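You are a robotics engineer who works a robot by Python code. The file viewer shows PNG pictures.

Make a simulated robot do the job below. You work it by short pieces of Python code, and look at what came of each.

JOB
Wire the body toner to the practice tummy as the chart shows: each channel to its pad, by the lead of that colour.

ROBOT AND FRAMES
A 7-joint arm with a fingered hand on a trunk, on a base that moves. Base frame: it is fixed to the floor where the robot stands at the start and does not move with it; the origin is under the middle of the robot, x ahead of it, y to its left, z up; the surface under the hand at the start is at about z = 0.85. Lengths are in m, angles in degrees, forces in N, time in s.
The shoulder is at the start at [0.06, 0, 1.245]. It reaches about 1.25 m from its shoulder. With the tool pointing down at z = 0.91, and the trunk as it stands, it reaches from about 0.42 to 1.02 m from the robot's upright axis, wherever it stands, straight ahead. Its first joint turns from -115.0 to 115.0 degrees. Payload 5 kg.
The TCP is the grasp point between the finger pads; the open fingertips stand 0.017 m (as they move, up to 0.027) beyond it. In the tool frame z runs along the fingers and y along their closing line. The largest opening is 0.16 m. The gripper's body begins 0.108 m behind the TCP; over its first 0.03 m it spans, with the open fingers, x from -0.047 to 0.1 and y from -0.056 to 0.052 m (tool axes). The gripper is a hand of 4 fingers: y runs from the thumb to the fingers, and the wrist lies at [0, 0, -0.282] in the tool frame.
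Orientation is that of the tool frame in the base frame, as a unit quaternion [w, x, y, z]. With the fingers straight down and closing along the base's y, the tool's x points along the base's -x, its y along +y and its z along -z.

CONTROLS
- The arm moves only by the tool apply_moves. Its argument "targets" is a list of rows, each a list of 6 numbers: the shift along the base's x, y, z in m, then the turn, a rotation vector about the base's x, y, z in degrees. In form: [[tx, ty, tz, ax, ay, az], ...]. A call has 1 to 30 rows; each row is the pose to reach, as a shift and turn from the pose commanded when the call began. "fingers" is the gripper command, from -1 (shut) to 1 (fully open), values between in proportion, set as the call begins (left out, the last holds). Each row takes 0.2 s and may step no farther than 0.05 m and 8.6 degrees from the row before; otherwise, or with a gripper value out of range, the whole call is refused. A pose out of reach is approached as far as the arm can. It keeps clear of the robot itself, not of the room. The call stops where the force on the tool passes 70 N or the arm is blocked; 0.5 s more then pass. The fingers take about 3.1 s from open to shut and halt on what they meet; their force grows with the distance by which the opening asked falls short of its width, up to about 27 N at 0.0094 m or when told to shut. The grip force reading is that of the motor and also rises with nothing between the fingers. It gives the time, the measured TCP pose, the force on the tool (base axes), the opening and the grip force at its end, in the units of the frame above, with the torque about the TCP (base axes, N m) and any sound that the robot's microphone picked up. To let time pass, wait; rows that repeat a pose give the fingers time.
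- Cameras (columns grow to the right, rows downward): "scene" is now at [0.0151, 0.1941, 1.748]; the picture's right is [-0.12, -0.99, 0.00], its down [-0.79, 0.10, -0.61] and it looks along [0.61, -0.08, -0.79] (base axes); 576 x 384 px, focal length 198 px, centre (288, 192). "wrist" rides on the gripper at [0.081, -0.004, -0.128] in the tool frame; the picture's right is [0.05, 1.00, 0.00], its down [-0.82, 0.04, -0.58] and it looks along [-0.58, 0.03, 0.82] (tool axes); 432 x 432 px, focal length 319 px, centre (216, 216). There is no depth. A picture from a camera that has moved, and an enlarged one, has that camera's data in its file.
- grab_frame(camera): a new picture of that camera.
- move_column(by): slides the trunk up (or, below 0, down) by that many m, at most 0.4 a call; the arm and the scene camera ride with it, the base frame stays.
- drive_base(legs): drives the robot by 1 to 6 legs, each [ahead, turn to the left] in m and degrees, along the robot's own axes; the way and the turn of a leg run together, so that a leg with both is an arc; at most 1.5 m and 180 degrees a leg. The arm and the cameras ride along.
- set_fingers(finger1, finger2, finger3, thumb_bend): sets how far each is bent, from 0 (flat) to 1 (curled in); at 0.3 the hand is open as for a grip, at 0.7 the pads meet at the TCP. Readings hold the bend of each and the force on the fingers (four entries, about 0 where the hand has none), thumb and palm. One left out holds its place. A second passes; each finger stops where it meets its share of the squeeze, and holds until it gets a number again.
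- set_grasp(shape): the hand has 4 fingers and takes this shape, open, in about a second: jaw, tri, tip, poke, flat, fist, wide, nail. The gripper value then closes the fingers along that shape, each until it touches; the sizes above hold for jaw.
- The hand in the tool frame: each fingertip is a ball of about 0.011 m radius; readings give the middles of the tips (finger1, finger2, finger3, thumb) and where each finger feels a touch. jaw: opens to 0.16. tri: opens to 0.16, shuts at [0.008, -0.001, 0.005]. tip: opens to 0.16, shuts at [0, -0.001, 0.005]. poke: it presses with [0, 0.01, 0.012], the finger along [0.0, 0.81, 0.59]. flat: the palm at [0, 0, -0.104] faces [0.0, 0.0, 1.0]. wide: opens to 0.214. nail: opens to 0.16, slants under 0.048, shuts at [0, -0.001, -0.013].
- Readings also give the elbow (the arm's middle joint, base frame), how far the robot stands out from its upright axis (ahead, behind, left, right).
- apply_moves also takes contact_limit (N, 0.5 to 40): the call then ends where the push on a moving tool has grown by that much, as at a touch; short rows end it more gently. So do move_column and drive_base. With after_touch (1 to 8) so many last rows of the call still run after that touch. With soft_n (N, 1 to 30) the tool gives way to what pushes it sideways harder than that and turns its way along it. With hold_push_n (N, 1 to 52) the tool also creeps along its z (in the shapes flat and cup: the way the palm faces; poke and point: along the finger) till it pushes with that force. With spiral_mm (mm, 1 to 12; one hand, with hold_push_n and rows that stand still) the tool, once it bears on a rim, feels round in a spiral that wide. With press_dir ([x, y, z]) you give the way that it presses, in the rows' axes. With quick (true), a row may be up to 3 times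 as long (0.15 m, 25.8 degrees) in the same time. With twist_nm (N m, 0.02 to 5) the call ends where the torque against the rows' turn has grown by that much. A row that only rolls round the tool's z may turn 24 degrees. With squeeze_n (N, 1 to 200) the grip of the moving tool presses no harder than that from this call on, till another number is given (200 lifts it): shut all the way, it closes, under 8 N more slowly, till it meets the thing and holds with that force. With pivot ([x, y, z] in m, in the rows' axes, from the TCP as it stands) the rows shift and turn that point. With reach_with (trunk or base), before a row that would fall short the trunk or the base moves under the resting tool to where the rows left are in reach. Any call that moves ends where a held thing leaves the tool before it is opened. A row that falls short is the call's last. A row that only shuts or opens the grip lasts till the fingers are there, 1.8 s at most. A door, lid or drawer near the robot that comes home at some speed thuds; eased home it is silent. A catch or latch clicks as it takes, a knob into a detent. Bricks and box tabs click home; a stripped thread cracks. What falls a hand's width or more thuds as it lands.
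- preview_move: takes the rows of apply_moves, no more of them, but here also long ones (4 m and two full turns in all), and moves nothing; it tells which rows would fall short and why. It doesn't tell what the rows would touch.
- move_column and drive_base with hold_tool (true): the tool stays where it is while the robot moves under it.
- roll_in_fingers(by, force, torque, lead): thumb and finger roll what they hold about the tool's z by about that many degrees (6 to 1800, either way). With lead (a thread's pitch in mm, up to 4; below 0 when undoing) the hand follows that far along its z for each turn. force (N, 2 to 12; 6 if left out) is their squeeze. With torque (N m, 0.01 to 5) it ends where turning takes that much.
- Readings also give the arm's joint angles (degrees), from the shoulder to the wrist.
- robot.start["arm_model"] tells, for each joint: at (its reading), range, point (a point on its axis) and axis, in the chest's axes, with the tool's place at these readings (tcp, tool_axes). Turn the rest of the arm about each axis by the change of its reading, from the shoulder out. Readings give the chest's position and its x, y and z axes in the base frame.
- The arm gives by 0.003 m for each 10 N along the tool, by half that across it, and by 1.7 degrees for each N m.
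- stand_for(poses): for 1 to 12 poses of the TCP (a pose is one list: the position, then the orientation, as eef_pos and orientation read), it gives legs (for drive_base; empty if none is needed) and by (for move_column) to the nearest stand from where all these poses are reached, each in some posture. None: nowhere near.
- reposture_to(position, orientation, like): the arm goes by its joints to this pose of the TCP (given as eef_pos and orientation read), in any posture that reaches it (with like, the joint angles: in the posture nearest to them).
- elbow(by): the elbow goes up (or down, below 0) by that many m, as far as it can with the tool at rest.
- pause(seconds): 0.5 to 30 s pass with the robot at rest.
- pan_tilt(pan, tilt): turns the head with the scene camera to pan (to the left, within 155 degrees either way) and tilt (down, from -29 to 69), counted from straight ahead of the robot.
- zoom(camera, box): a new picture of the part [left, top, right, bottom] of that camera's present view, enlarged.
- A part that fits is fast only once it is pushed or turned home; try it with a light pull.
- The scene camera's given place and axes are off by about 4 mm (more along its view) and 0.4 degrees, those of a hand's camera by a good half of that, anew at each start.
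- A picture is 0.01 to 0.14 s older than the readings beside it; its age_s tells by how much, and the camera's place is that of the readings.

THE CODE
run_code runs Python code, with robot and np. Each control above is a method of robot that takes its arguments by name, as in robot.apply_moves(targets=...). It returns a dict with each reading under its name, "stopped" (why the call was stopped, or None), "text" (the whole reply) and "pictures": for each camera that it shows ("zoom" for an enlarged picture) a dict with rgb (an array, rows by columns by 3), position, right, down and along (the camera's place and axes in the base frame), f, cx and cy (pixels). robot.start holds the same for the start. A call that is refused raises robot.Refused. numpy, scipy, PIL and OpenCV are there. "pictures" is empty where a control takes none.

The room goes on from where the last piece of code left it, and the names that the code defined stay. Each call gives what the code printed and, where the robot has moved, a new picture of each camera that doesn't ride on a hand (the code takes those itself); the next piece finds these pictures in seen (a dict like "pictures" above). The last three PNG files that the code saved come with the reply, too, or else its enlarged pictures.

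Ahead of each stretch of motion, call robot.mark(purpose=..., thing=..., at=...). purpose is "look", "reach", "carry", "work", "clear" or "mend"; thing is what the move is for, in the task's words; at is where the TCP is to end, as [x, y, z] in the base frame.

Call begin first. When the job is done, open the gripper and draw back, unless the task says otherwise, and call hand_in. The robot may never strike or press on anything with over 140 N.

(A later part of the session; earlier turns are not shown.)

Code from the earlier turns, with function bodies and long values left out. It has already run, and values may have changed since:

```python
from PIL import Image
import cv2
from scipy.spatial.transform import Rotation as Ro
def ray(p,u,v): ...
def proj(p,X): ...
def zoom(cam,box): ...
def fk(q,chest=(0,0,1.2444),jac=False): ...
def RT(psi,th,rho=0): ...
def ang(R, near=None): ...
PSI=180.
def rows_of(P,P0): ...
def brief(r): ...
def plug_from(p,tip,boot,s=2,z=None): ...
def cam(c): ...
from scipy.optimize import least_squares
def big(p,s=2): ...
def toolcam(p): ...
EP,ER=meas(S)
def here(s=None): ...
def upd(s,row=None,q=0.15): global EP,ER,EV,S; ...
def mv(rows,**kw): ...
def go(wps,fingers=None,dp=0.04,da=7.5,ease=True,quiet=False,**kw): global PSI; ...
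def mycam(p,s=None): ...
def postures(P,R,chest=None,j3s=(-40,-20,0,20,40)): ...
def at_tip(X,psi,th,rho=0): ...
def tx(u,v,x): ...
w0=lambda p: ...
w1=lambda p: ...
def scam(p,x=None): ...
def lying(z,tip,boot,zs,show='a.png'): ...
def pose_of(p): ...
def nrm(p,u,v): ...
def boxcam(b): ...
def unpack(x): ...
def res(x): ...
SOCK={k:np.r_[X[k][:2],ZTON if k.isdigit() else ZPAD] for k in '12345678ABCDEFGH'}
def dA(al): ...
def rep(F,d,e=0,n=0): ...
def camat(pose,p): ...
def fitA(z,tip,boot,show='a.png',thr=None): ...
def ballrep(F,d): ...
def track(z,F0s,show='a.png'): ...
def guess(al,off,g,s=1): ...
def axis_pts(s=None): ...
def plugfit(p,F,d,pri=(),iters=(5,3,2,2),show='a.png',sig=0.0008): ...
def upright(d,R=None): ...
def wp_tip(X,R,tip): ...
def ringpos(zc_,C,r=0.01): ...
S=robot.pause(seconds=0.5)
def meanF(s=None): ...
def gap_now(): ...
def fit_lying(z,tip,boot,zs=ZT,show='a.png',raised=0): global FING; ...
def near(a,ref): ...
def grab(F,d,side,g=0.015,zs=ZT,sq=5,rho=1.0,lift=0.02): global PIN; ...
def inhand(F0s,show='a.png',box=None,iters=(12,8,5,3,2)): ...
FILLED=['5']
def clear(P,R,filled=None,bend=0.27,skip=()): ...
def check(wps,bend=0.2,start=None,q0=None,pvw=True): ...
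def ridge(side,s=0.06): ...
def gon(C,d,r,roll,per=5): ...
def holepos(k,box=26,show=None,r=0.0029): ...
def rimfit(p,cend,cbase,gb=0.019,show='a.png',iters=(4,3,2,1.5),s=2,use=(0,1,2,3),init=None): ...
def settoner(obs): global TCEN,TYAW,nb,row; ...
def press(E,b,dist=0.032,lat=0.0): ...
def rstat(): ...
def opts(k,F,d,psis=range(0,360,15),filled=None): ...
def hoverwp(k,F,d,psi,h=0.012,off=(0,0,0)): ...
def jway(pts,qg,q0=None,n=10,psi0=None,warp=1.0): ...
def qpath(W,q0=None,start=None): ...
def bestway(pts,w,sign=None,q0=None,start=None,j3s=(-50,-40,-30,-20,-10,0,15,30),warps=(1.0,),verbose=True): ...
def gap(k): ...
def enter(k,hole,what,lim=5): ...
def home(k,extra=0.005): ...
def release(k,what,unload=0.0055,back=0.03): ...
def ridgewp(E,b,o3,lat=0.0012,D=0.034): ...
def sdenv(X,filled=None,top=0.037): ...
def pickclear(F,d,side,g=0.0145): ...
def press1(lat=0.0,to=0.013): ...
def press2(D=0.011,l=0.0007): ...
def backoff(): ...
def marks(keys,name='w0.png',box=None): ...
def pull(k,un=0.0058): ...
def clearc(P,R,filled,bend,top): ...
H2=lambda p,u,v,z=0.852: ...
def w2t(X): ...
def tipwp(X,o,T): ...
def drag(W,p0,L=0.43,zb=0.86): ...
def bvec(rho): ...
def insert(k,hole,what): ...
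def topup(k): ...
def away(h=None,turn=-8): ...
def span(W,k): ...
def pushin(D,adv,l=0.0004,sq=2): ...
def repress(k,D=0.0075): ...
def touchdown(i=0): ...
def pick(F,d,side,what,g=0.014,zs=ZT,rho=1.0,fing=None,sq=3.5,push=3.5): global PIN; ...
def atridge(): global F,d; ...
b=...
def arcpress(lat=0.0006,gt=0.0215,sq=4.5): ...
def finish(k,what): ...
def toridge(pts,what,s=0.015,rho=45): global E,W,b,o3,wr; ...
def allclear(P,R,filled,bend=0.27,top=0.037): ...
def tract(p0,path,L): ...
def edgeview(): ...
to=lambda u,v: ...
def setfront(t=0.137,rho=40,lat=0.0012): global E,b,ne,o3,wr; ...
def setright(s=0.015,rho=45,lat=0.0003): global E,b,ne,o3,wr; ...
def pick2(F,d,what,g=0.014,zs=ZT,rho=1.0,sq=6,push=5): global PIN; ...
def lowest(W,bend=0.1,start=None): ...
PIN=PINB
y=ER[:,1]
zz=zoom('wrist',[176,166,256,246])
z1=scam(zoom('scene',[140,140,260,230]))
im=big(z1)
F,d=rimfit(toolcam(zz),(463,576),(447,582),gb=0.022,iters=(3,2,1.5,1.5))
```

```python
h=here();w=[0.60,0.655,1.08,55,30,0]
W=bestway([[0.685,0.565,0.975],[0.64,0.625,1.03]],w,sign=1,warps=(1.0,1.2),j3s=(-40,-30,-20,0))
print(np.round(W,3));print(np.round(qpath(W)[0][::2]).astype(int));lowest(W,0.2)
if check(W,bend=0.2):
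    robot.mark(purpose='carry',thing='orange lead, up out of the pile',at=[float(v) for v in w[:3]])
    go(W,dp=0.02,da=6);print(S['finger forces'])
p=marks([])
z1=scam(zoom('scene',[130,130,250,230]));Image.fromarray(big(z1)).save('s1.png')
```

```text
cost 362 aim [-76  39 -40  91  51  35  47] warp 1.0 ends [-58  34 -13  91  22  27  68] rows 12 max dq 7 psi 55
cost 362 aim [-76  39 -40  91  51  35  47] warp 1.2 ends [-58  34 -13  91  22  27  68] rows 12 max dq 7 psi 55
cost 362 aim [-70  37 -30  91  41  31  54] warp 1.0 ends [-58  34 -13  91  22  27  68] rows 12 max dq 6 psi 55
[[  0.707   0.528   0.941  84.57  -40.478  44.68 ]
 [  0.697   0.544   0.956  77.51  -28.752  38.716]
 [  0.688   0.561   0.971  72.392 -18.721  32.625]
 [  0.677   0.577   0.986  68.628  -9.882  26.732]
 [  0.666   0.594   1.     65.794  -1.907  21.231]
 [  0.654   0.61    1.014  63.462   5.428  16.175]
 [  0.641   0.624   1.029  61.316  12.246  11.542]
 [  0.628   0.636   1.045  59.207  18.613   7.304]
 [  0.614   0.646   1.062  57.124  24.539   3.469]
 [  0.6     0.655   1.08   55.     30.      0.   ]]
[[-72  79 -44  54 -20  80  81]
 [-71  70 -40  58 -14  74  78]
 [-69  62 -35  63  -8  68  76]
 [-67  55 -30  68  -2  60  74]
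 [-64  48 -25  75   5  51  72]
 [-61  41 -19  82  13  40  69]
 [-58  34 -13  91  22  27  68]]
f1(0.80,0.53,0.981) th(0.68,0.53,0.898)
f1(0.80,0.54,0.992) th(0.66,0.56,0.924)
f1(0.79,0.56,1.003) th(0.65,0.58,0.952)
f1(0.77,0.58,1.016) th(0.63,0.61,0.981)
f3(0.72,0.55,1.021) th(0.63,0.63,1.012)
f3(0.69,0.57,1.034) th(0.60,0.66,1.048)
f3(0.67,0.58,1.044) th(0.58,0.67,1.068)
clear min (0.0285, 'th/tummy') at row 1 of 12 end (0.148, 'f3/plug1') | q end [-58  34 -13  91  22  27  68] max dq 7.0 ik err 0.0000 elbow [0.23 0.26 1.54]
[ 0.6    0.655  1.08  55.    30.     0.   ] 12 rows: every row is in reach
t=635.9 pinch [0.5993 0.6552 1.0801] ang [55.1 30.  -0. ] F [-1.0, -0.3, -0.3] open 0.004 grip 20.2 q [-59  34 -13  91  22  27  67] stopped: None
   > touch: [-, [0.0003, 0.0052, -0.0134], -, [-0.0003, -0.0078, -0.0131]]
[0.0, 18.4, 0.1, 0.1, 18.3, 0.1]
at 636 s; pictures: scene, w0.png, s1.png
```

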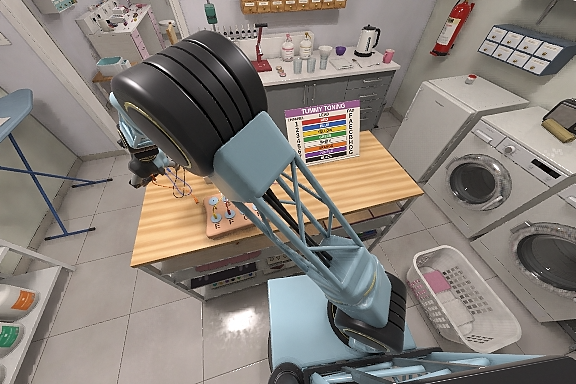

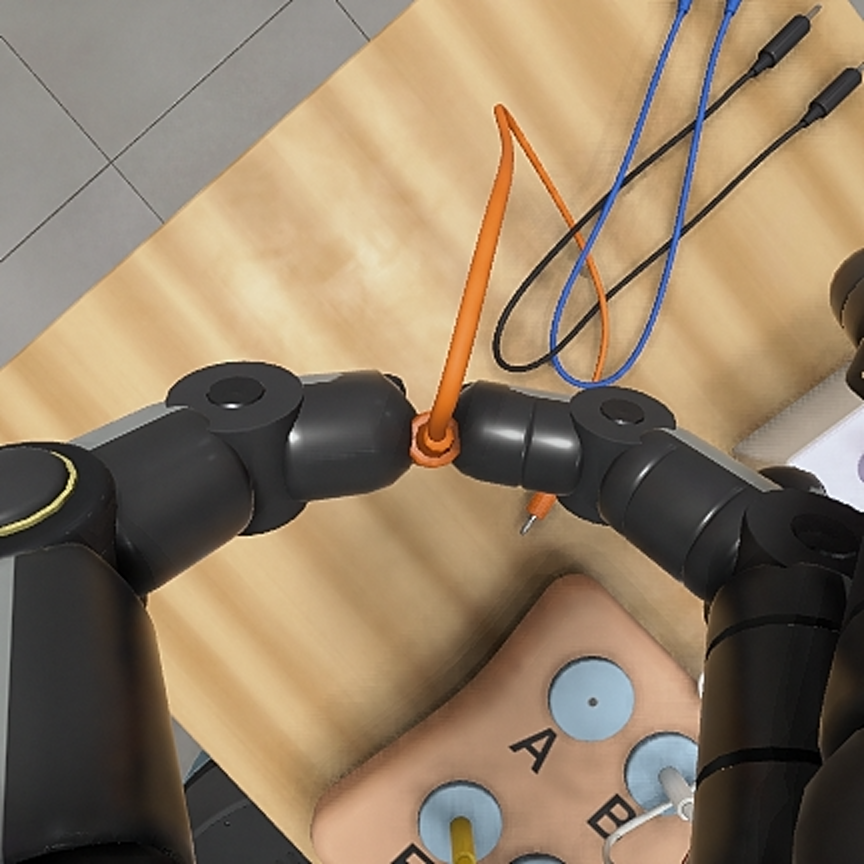

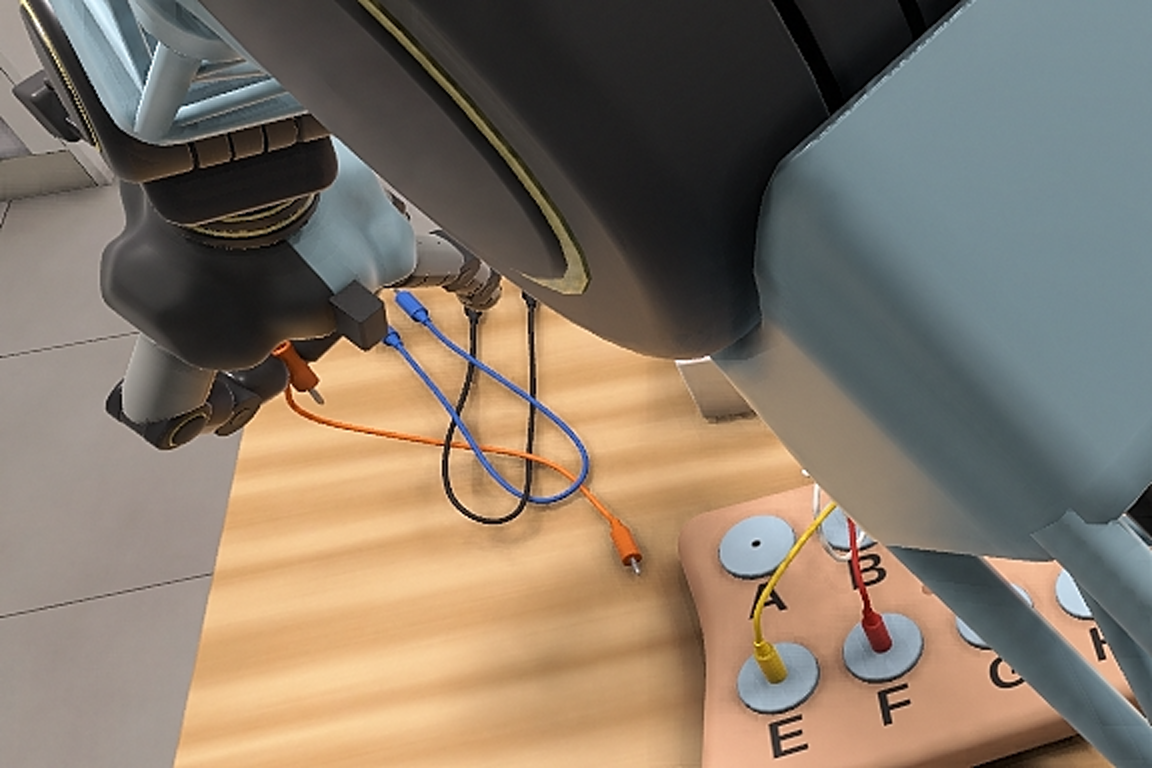

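```python
W=[[0.57,0.66,1.18,53,33,0],[0.545,0.655,1.29,52,35,0]]
if check(W,bend=0.2):
    robot.mark(purpose='carry',thing='orange lead, up out of the pile',at=[float(v) for v in W[-1][:3]])
    go(W,dp=0.02,da=6);print(S['finger forces'])
p=marks([])
z1=scam(zoom('scene',[130,130,250,230]));Image.fromarray(big(z1)).save('s1.png')
```

```text
clear min (0.1801, 'f3/plug1') at row 1 of 6 end (0.3454, 'f3/plug1') | q end [-71  21 -23  87  13  39  82] max dq 3.0 ik err 0.0000 elbow [0.15 0.2  1.6 ]
[ 0.545  0.655  1.29  52.    35.     0.   ] 6 rows: every row is in reach
t=639.3 pinch [0.5447 0.6557 1.2899] ang [52.1 34.9 -0. ] F [0.0, -0.5, -1.0] open 0.004 grip 19.9 q [-70  21 -22  87  13  39  82] stopped: None
   > touch: [-, [0.0008, 0.0055, -0.0141], -, [-0.0007, -0.0075, -0.013]]
[0.0, 18.4, 0.1, 0.1, 18.2, 0.0]
at 640 s; pictures: scene, w0.png, s1.png
```

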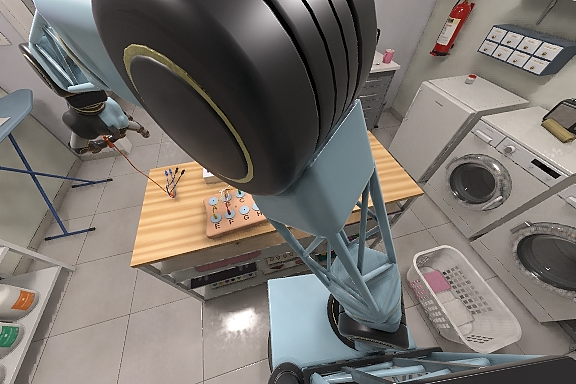

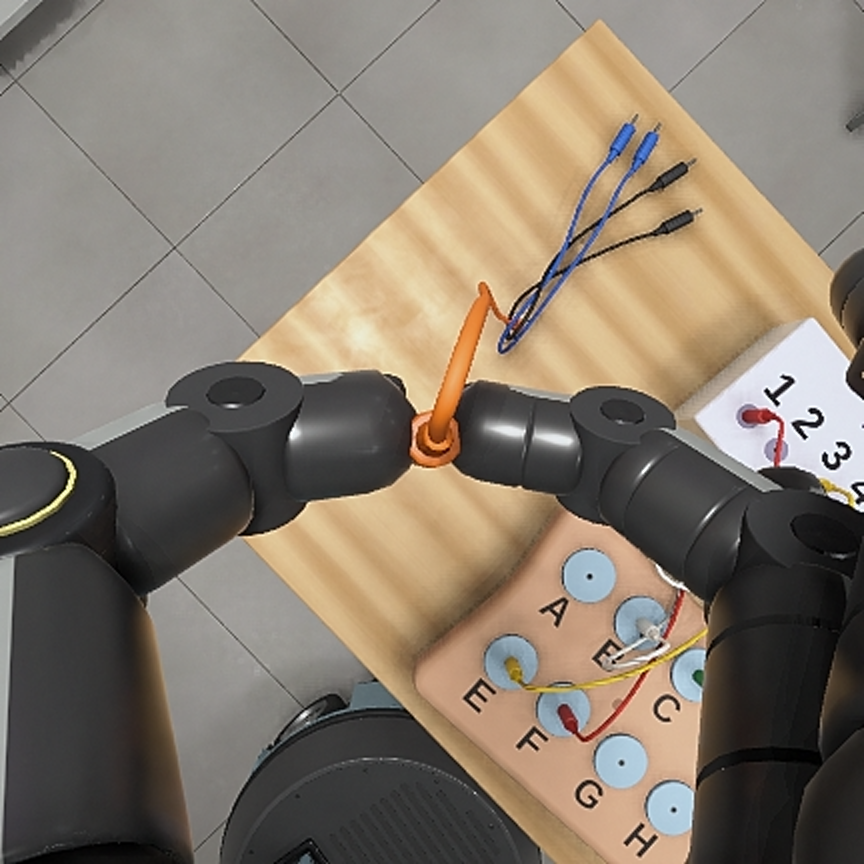

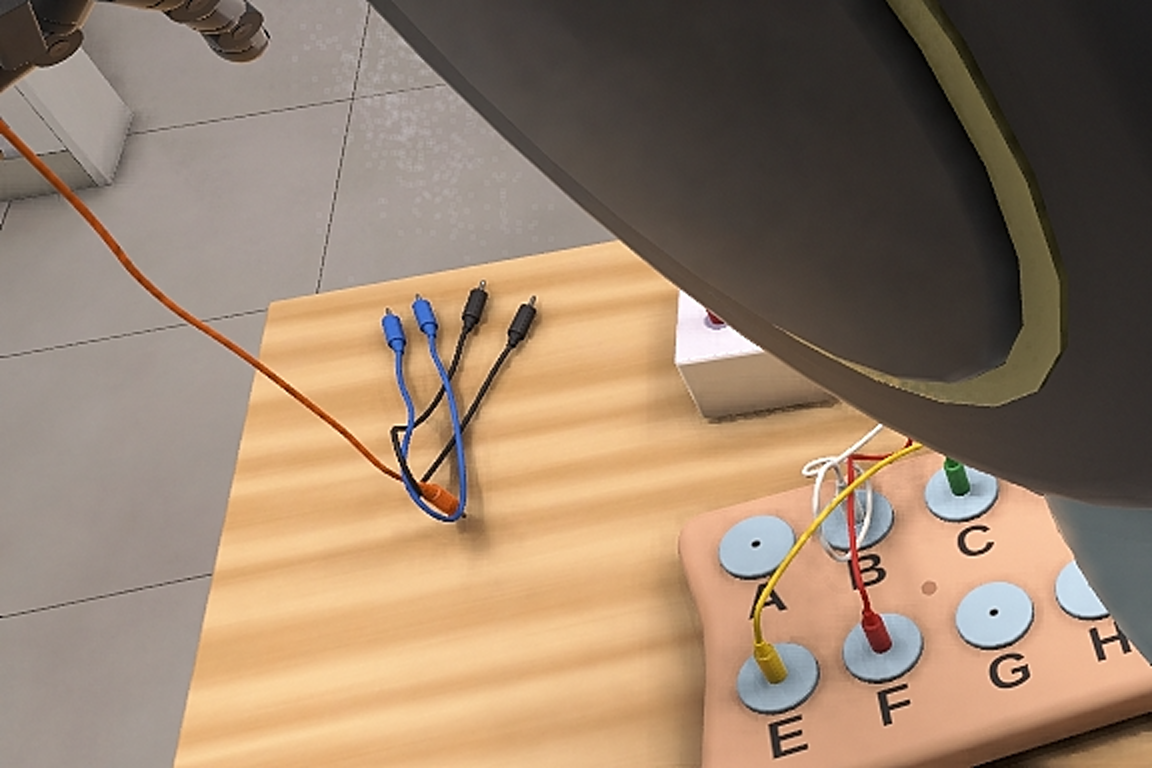

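```python
za=scam(zoom('scene',[158,168,194,204]));Image.fromarray(big(za)).save('s1.png')
zb=mycam(zoom('wrist',[225,115,297,187]));Image.fromarray(big(zb)).save('w0.png')
def tri(p1,u1,p2,u2):
    o1,r1=ray(p1,u1[0]/2,u1[1]/2);o2,r2=ray(p2,u2[0]/2,u2[1]/2);t=np.linalg.lstsq(np.c_[r1,-r2],o2-o1,rcond=None)[0];a,b_=o1+r1*t[0],o2+r2*t[1];return (a+b_)/2,np.linalg.norm(a-b_)
print(tri(z1,(428,488),p,(515,325)))
for k,v in {'blueL':((389,308),(400,356)),'blueR':((417,294),(432,340)),'blackL':((484,281),(468,330)),'blackR':((534,296),(511,346))}.items(): print(k,plug_from(z1,*v))
```

```text
(array([0.6612, 0.6794, 0.8964]), np.float64(0.00034354505625993086))
blueL (array([0.8565, 0.7667, 0.856 ]), np.float64(21.28175269378982), np.float64(0.05395806073680986))
blueR (array([0.869 , 0.7492, 0.856 ]), np.float64(23.715104759235228), np.float64(0.053881683423670924))
blackL (array([0.8772, 0.7099, 0.856 ]), np.float64(359.00151335344356), np.float64(0.05009004410886326))
blackR (array([0.8566, 0.6719, 0.856 ]), np.float64(352.28747570555095), np.float64(0.04991500483583541))
at 640 s; pictures: s1.png, w0.png
```

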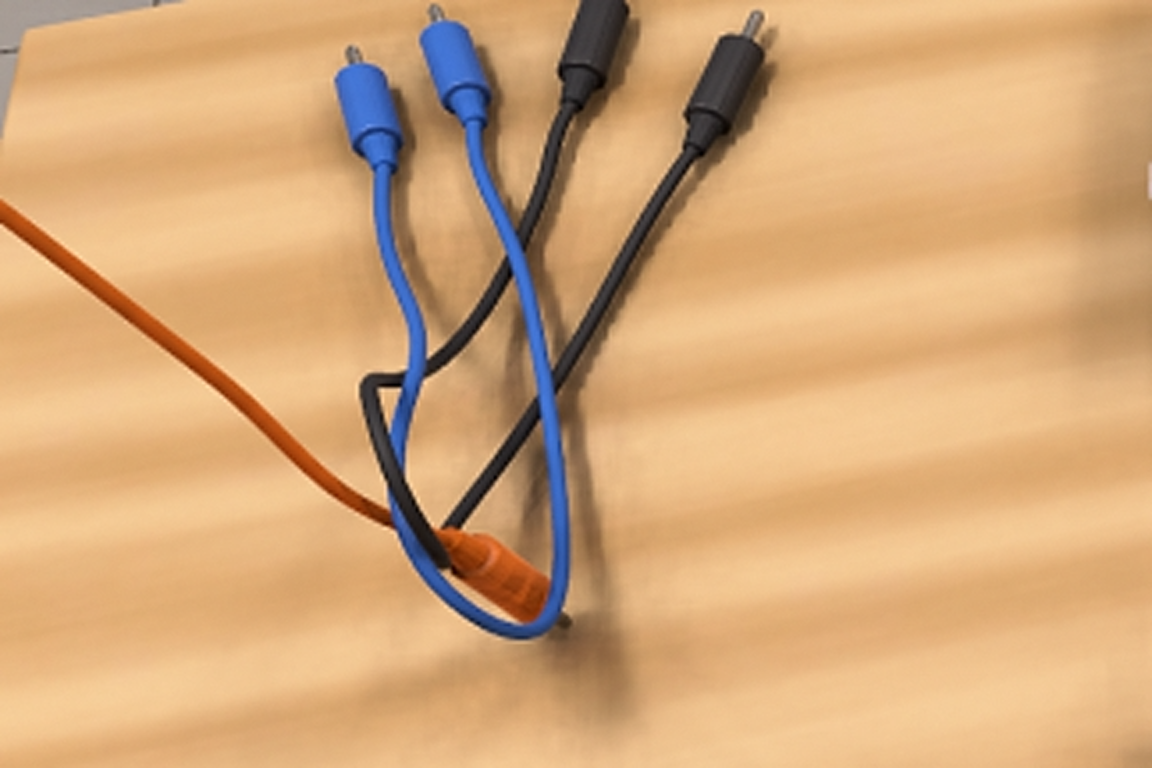

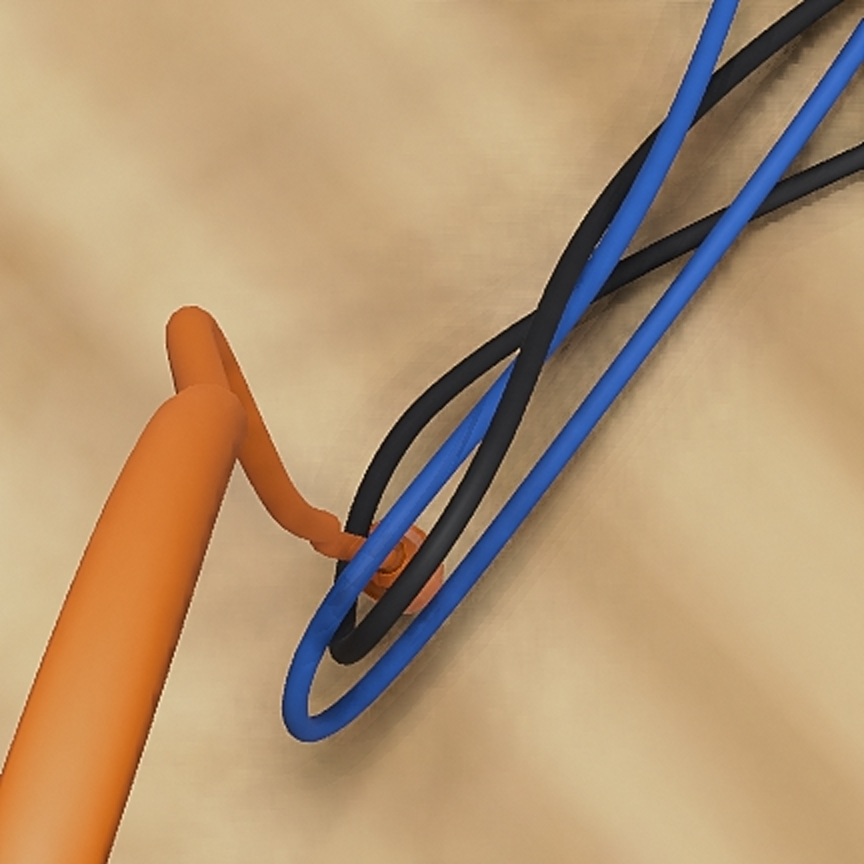

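```python
W=[[0.46,0.635,1.285,55,35,0],[0.375,0.61,1.28,58,35,0]]
print(np.round(qpath(W)[0]).astype(int))
if check(W,bend=0.2):
    robot.mark(purpose='carry',thing='orange lead, out of the black loop',at=[float(v) for v in W[-1][:3]])
    go(W,dp=0.016,da=6);print(S['finger forces'])
p=marks([])
z1=scam(zoom('scene',[120,140,240,240]));Image.fromarray(big(z1)).save('s1.png')
```

```text
[[-70  21 -22  87  13  39  82]
 [-73  18 -23  92  11  37  84]
 [-76  15 -23  96   8  36  86]
 [-79  12 -23 100   6  35  89]
 [-82   9 -23 104   3  33  92]
 [-85   6 -23 107  -1  33  96]]
clear min (0.3243, 'f3/plugE') at row 5 of 5 end (0.3243, 'f3/plugE') | q end [-85   6 -23 107  -1  33  96] max dq 4.0 ik err 0.0000 elbow [0.08 0.09 1.64]
[ 0.375  0.61   1.28  58.    35.     0.   ] 5 rows: every row is in reach
t=642.6 pinch [0.3754 0.6105 1.2798] ang [57.8 34.9  0.2] F [0.7, -0.4, 0.1] open 0.004 grip 20.5 q [-84   6 -21 107  -2  33  97] stopped: None
   > touch: [-, [-0.0003, 0.0051, -0.0123], -, [-0.0009, -0.0067, -0.013]]
[0.0, 18.4, 0.1, 0.0, 18.2, 0.0]
at 643 s; pictures: scene, w0.png, s1.png
```

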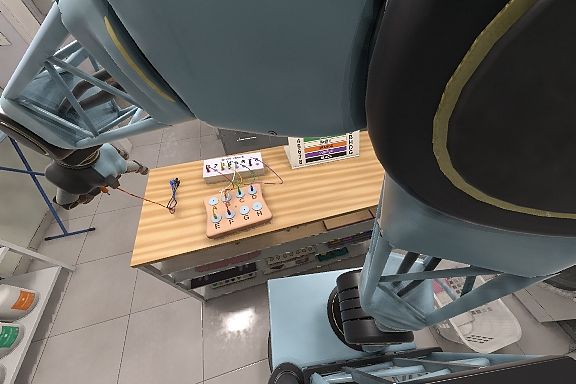

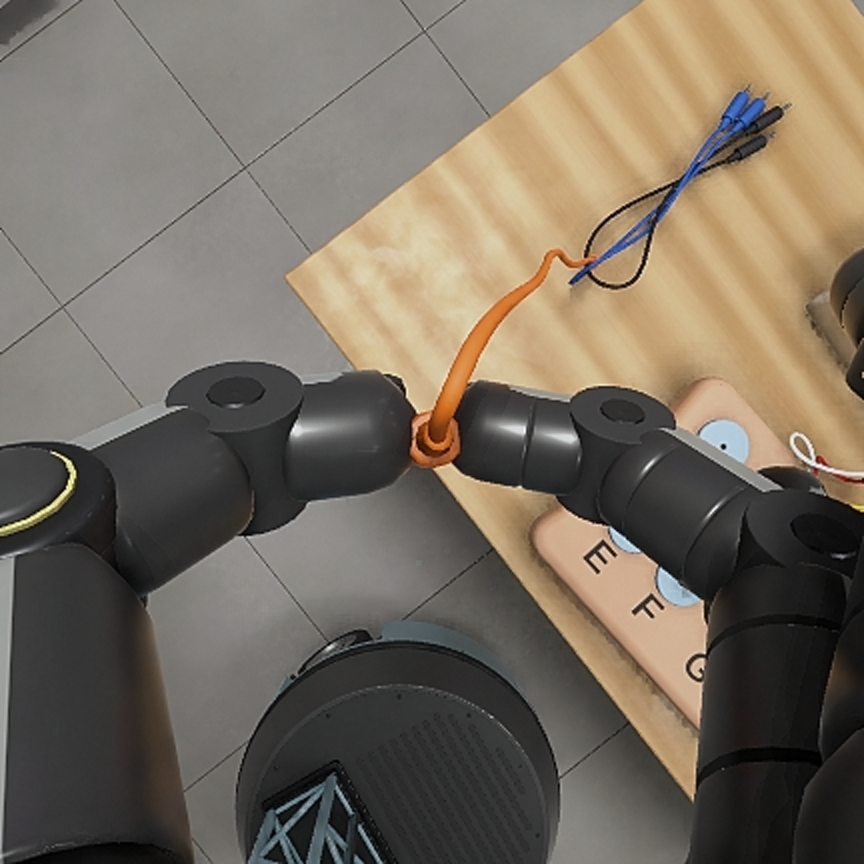

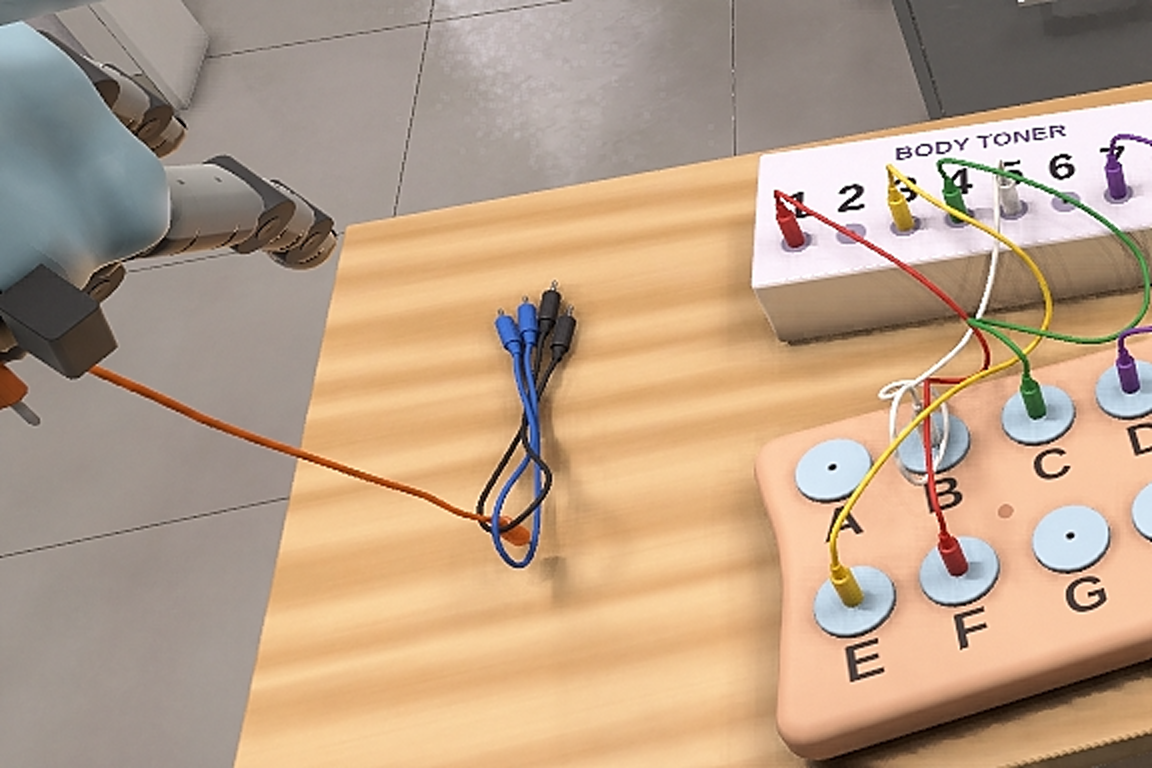

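```python
za=scam(zoom('scene',[156,184,190,218]));Image.fromarray(big(za)).save('s1.png')
zb=mycam(zoom('wrist',[265,85,345,165]));Image.fromarray(big(zb)).save('w0.png')
zc=mycam(zoom('wrist',[320,30,400,110]));Image.fromarray(big(zc)).save('b.png')
print(tri(z1,(503,527),p,(590,262)),tri(z1,(518,566),p,(571,283)),S['elbow'])
for k,v in {'blueL':((500,310),(516,356)),'blueR':((525,297),(530,343)),'blackL':((555,282),(545,330)),'blackR':((572,306),(557,355))}.items(): print(k,plug_from(z1,*v))
```

```text
(array([0.5668, 0.6579, 0.9007]), np.float64(0.002490824449588129)) (array([0.5494, 0.6522, 0.885 ]), np.float64(0.001230863699007851)) [0.0867, 0.0898, 1.6342]
blueL (array([0.7765, 0.7239, 0.856 ]), np.float64(24.794289024039138), np.float64(0.04924982584498922))
blueR (array([0.7876, 0.7116, 0.856 ]), np.float64(16.308490171835963), np.float64(0.04615680826145629))
blackL (array([0.7995, 0.6965, 0.856 ]), np.float64(3.449338791234882), np.float64(0.045584326224847684))
blackR (array([0.7748, 0.6808, 0.856 ]), np.float64(358.8433149495492), np.float64(0.04477979817390102))
at 643 s; pictures: s1.png, w0.png, b.png
```

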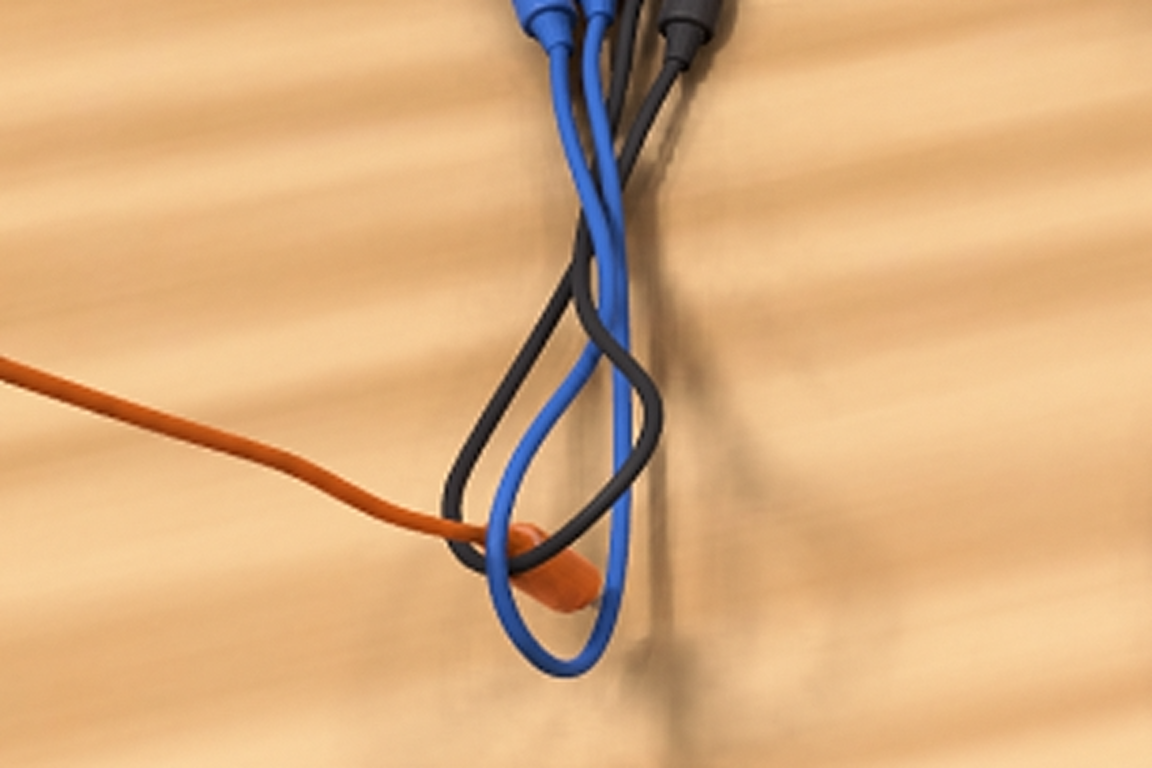

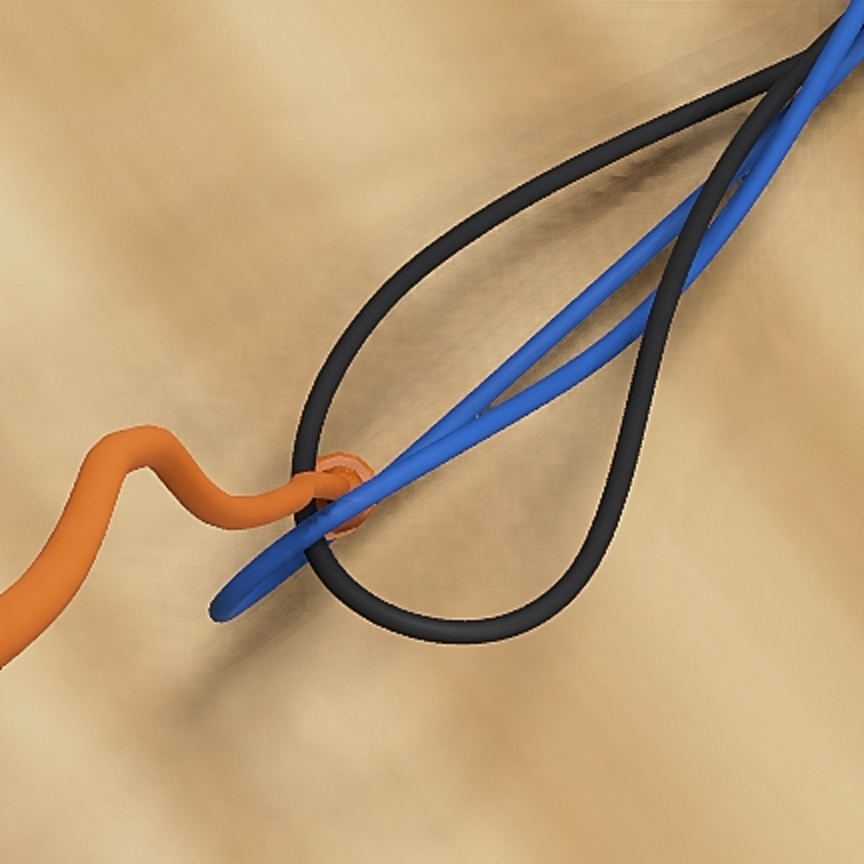

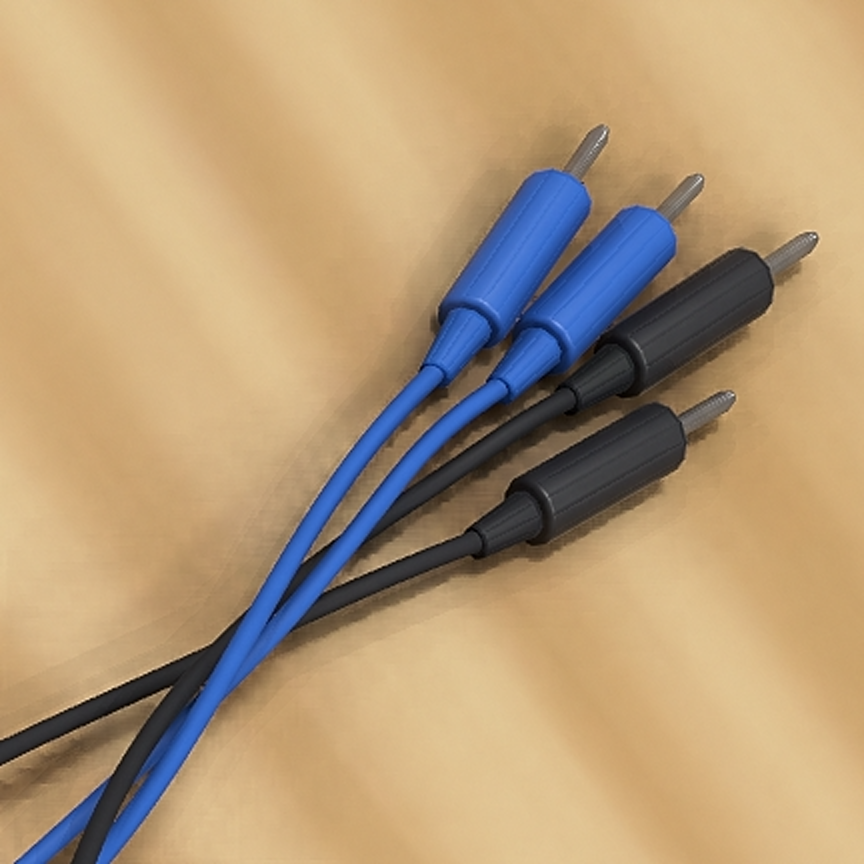

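```python
W=[[0.47,0.64,1.283,55,35,0],[0.565,0.665,1.30,52,35,0]]
if check(W,bend=0.2):
    robot.mark(purpose='carry',thing='orange lead, free its plug from the notch',at=[float(v) for v in W[-1][:3]])
    go(W,dp=0.022,da=6);print(S['finger forces'])
p=marks([])
z1=scam(zoom('scene',[146,168,206,218]));Image.fromarray(big(z1)).save('s1.png')
zb=mycam(zoom('wrist',[180,100,330,250]));Image.fromarray(big(zb)).save('b.png')
```

```text
clear min (0.3253, 'f3/plugE') at row 1 of 5 end (0.3483, 'f3/plug1') | q end [-68  23 -22  83  14  41  81] max dq 6.0 ik err 0.0000 elbow [0.16 0.21 1.59]
[ 0.565  0.665  1.3   52.    35.     0.   ] 5 rows: every row is in reach
t=645.4 pinch [0.5653 0.6643 1.3003] ang [52.1 35.1 -0. ] F [-0.6, -0.1, -0.1] open 0.004 grip 19.9 q [-67  22 -20  83  12  41  82] stopped: None
   > touch: [-, [-0.0001, 0.0048, -0.0123], -, [-0.001, -0.0071, -0.0129]]
[0.0, 18.4, 0.0, 0.0, 18.3, 0.0]
at 646 s; pictures: scene, w0.png, s1.png, b.png
```

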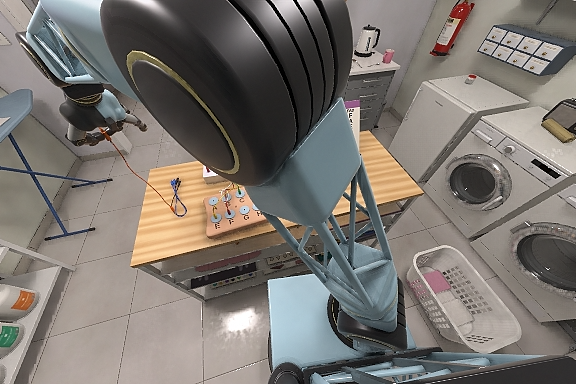

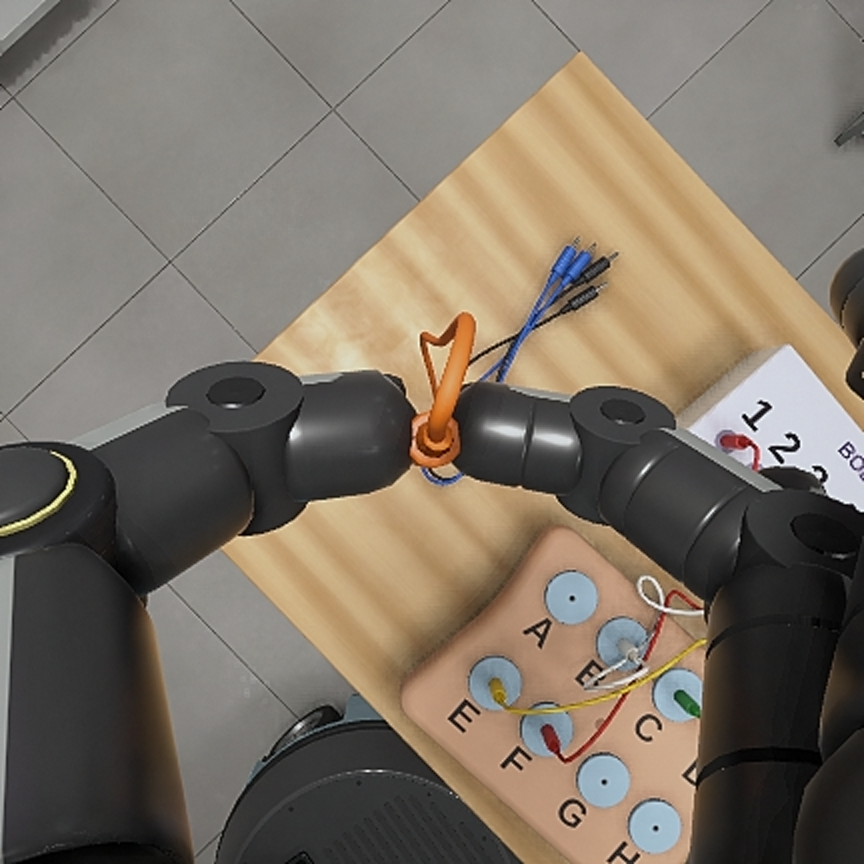

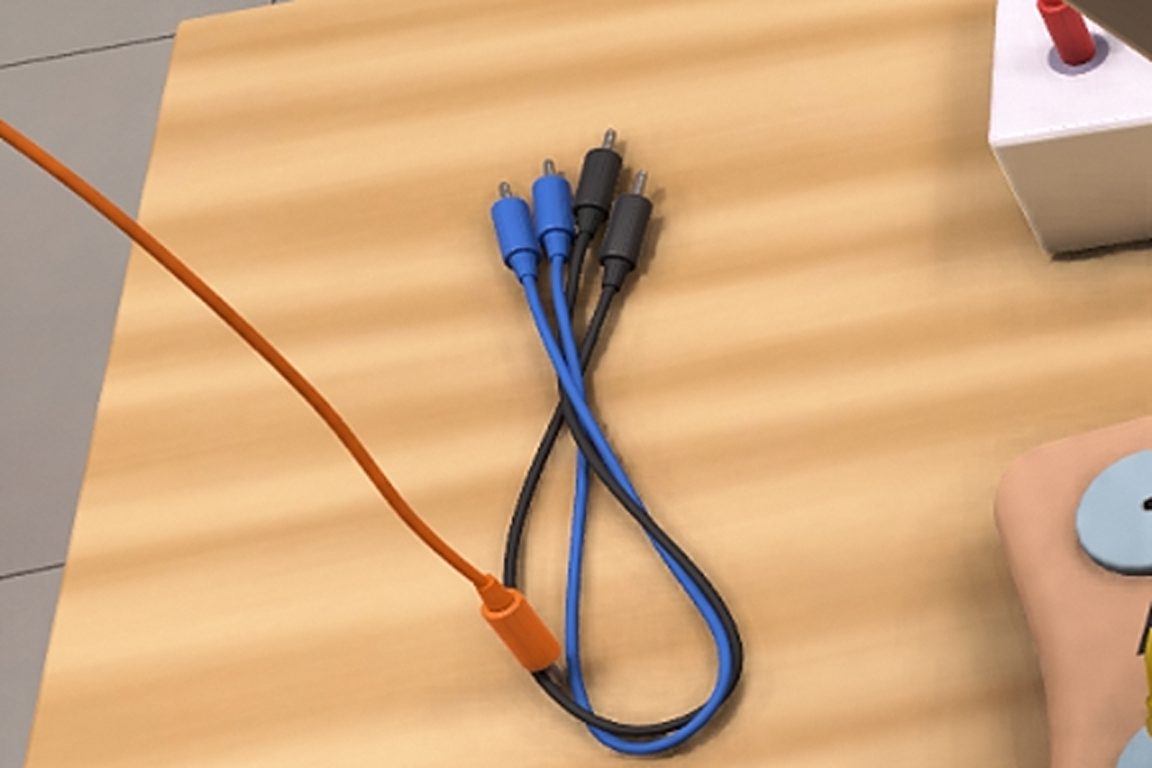

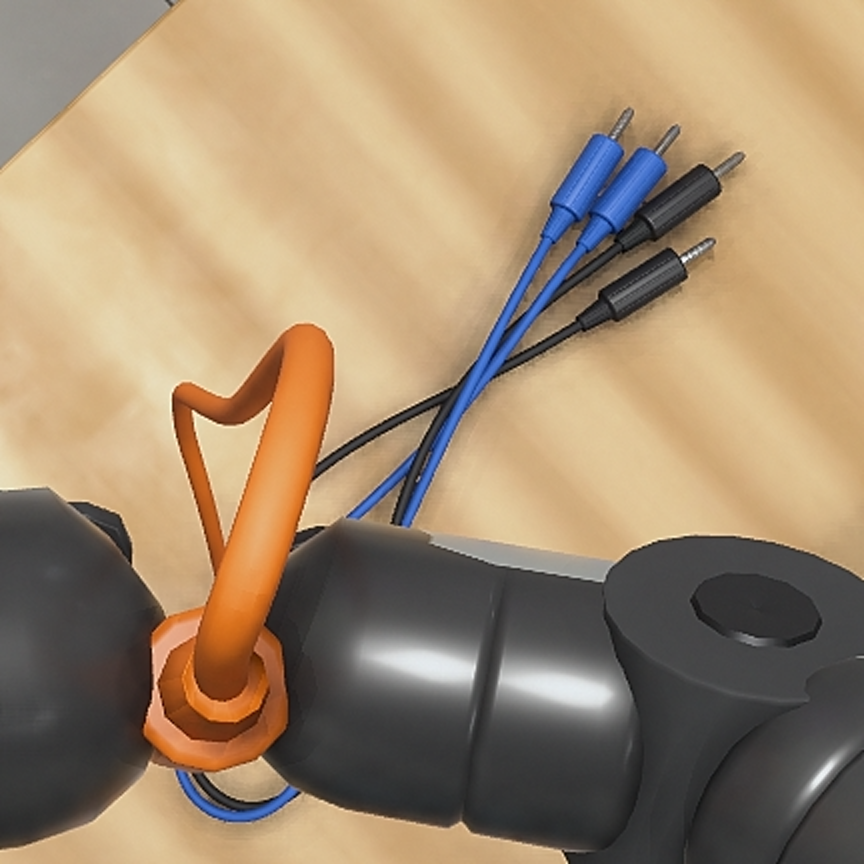

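```python
def jrows(Ps,Js,q0=None,psi0=None):
    q=np.array(S['joint angles'] if q0 is None else q0,float);ch=S['chest position'];ps=PSI if psi0 is None else psi0;out=[];Q=[]
    for P_,J_ in zip(Ps,Js):
        qq=q.copy();qq[[2,4,5,6]]=J_
        def res(x):
            qq[[0,1,3]]=x;p_,R=fk(qq,ch);return p_+R@PIN-P_
        x=least_squares(res,q[[0,1,3]]).x;qq[[0,1,3]]=x;q=qq.copy();a=ang(fk(q,ch)[1],ps);ps=a[0];out.append(list(P_)+list(a));Q.append(q)
    return np.array(out),np.array(Q)
def ramp(n,a,b_,up,dn):
    t=np.arange(n)+0.5;v=np.clip(np.minimum((t-a)/up,(b_-t)/dn),0,1);return np.cumsum(v)/v.sum()
def cross(end,Jend,ztop=1.50,n=30):
    h=here();s=ramp(n,3,n,6,6);zz_=h[2]+(ztop-h[2])*ramp(n,0,9,3,4)+(end[2]-ztop)*ramp(n,n-7,n,3,3)
    Ps=np.c_[h[0]+(end[0]-h[0])*s,h[1]+(end[1]-h[1])*s,zz_];J0=np.array(S['joint angles'])[[2,4,5,6]]
    u=ramp(n,1,n,4,4);Js=J0+np.outer(u,np.array(Jend)-J0);Js[:,2]+=18*ramp(n,0,9,3,4)*(1-u)
    P,Q=jrows(Ps,Js);rows=np.array(rows_of(P,h))
    Rs=[ER]+[RT(*p_[3:]) for p_ in P];da=[np.degrees(Ro.from_matrix(b_@a.T).magnitude()) for a,b_ in zip(Rs[:-1],Rs[1:])]
    Tp=np.vstack([np.zeros(3),rows[:,:3]]);print('max step %.3f turn %.1f total %.0f'%(np.linalg.norm(np.diff(Tp,axis=0),axis=1).max(),max(da),np.linalg.norm(rows[-1,3:])))
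    for i in range(0,n,3): print(np.round(P[i],2),np.round(Q[i]).astype(int),fk(Q[i],S['chest position'],True)[3][3].round(2))
    print(np.round(P[-1],2),np.round(Q[-1]).astype(int));return P,rows
P_,rows=cross([0.63,-0.09,1.42],[0,-10,68,-55])
print(robot.preview_move(targets=rows.tolist())['text'][:200])
```

```text
max step 0.038 turn 5.6 total 103
[ 0.57  0.66  1.31 52.19 35.33 -0.09] [-67  22 -20  83  12  41  82] [0.16 0.2  1.59]
[ 0.57  0.66  1.39 58.35 36.19  3.59] [-65  21 -19  74  11  50  76] [0.16 0.19 1.6 ]
[ 0.57  0.62  1.48 70.91 34.56 13.78] [-62  17 -17  68   9  59  60] [0.16 0.16 1.61]
[ 0.58  0.52  1.5  82.29 28.14 21.64] [-56  10 -14  74   6  61  44] [0.14 0.1  1.63]
[ 0.59  0.41  1.5  94.02 19.09 27.39] [-48   3 -12  82   3  63  27] [0.11 0.05 1.64]
[  0.6    0.31   1.5  106.33   7.83  30.76] [-39  -2  -9  87   1  64  11] [0.08 0.01 1.64]
[  0.61   0.2    1.5  118.23  -4.73  30.44] [-28  -6  -7  91  -2  65  -6] [ 0.05 -0.01  1.64]
[  0.61   0.09   1.5  128.05 -16.2   25.77] [-16  -8  -5  92  -5  66 -22] [ 0.04 -0.01  1.64]
[  0.62  -0.02   1.49 135.02 -23.45  16.45] [ -4  -7  -2  92  -7  67 -39] [ 0.04 -0.    1.64]
[  0.63  -0.08   1.43 141.6  -22.65   5.03] [  3  -3   0  94 -10  68 -52] [ 0.08 -0.    1.64]
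[  0.63  -0.09   1.42 143.06 -21.8    2.76] [  5  -2   0  95 -10  68 -55]
every row is in reach
fingertips at the last pose, as now bent (base frame): [[0.672, 0.001, 1.396], [0.639, -0.079, 1.419], [0.715, -0.034, 1.419], [0.621, -0.101, 1.42]]
at 646 s; pictures: scene
```

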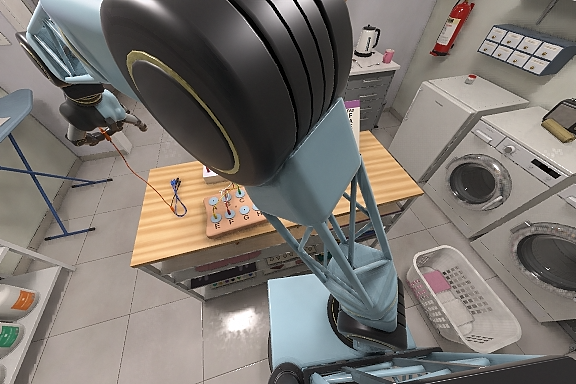

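```python
P_,rows=cross([0.635,-0.09,1.42],[0,-10,66,-108])
t=robot.preview_move(targets=rows.tolist())['text'];print(t[:100])
if t.startswith('every row'):
    robot.mark(purpose='carry',thing='orange lead across to the free side of the table',at=[0.635,-0.09,1.42])
    mv(rows);PSI=P_[-1][3];brief(S)
p=scam(cam('scene'));z1=scam(zoom('scene',[130,100,430,300]));Image.fromarray(big(z1)).save('s1.png')
```

```text
max step 0.038 turn 7.7 total 153
[ 0.57  0.66  1.31 52.19 35.33 -0.09] [-67  22 -20  83  12  41  82] [0.16 0.2  1.59]
[ 0.57  0.66  1.39 60.28 36.11  5.  ] [-65  21 -19  74  11  50  73] [0.16 0.19 1.6 ]
[ 0.57  0.62  1.48 78.18 32.73 18.58] [-62  17 -17  68   9  59  52] [0.16 0.16 1.61]
[ 0.58  0.52  1.5  96.93 22.19 28.27] [-56  10 -14  74   6  61  29] [0.14 0.1  1.63]
[  0.59   0.41   1.5  117.75   7.24  32.86] [-48   3 -12  82   3  62   6] [0.11 0.05 1.64]
[  0.6    0.31   1.5  138.59  -9.13  31.26] [-39  -3  -9  88   1  63 -17] [0.08 0.01 1.64]
[  0.61   0.2    1.5  155.52 -22.4   23.09] [-28  -6  -7  91  -2  63 -40] [ 0.05 -0.01  1.64]
[  0.62   0.09   1.5  167.4  -29.7   10.21] [-16  -8  -5  93  -5  64 -62] [ 0.03 -0.01  1.64]
[  0.63  -0.02   1.49 177.16 -29.3   -4.67] [ -4  -7  -2  93  -7  65 -85] [ 0.04 -0.    1.64]
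[  0.63  -0.08   1.43 190.14 -19.89 -14.7 ] [   3   -4    0   95  -10   66 -104] [0.07 0.   1.64]
[  0.64  -0.09   1.42 193.3  -17.29 -15.97] [   5   -3    0   95  -10   66 -108]
every row is in reach
fingertips at the last pose, as now bent (base frame): [[0.593, -0.012, 1.368]
t=652.2 pinch [ 0.6354 -0.0912  1.4195] ang [193.3 -17.1 -16. ] F [-0.5, 0.3, -0.3] open 0.0037 grip 20.0 q [ -36   -3  -39   95  -13   66 -106] stopped: None
   > touch: [-, [0.0003, 0.0043, -0.0124], -, [-0.0015, -0.0066, -0.0141]]
at 653 s; pictures: scene, s1.png
```

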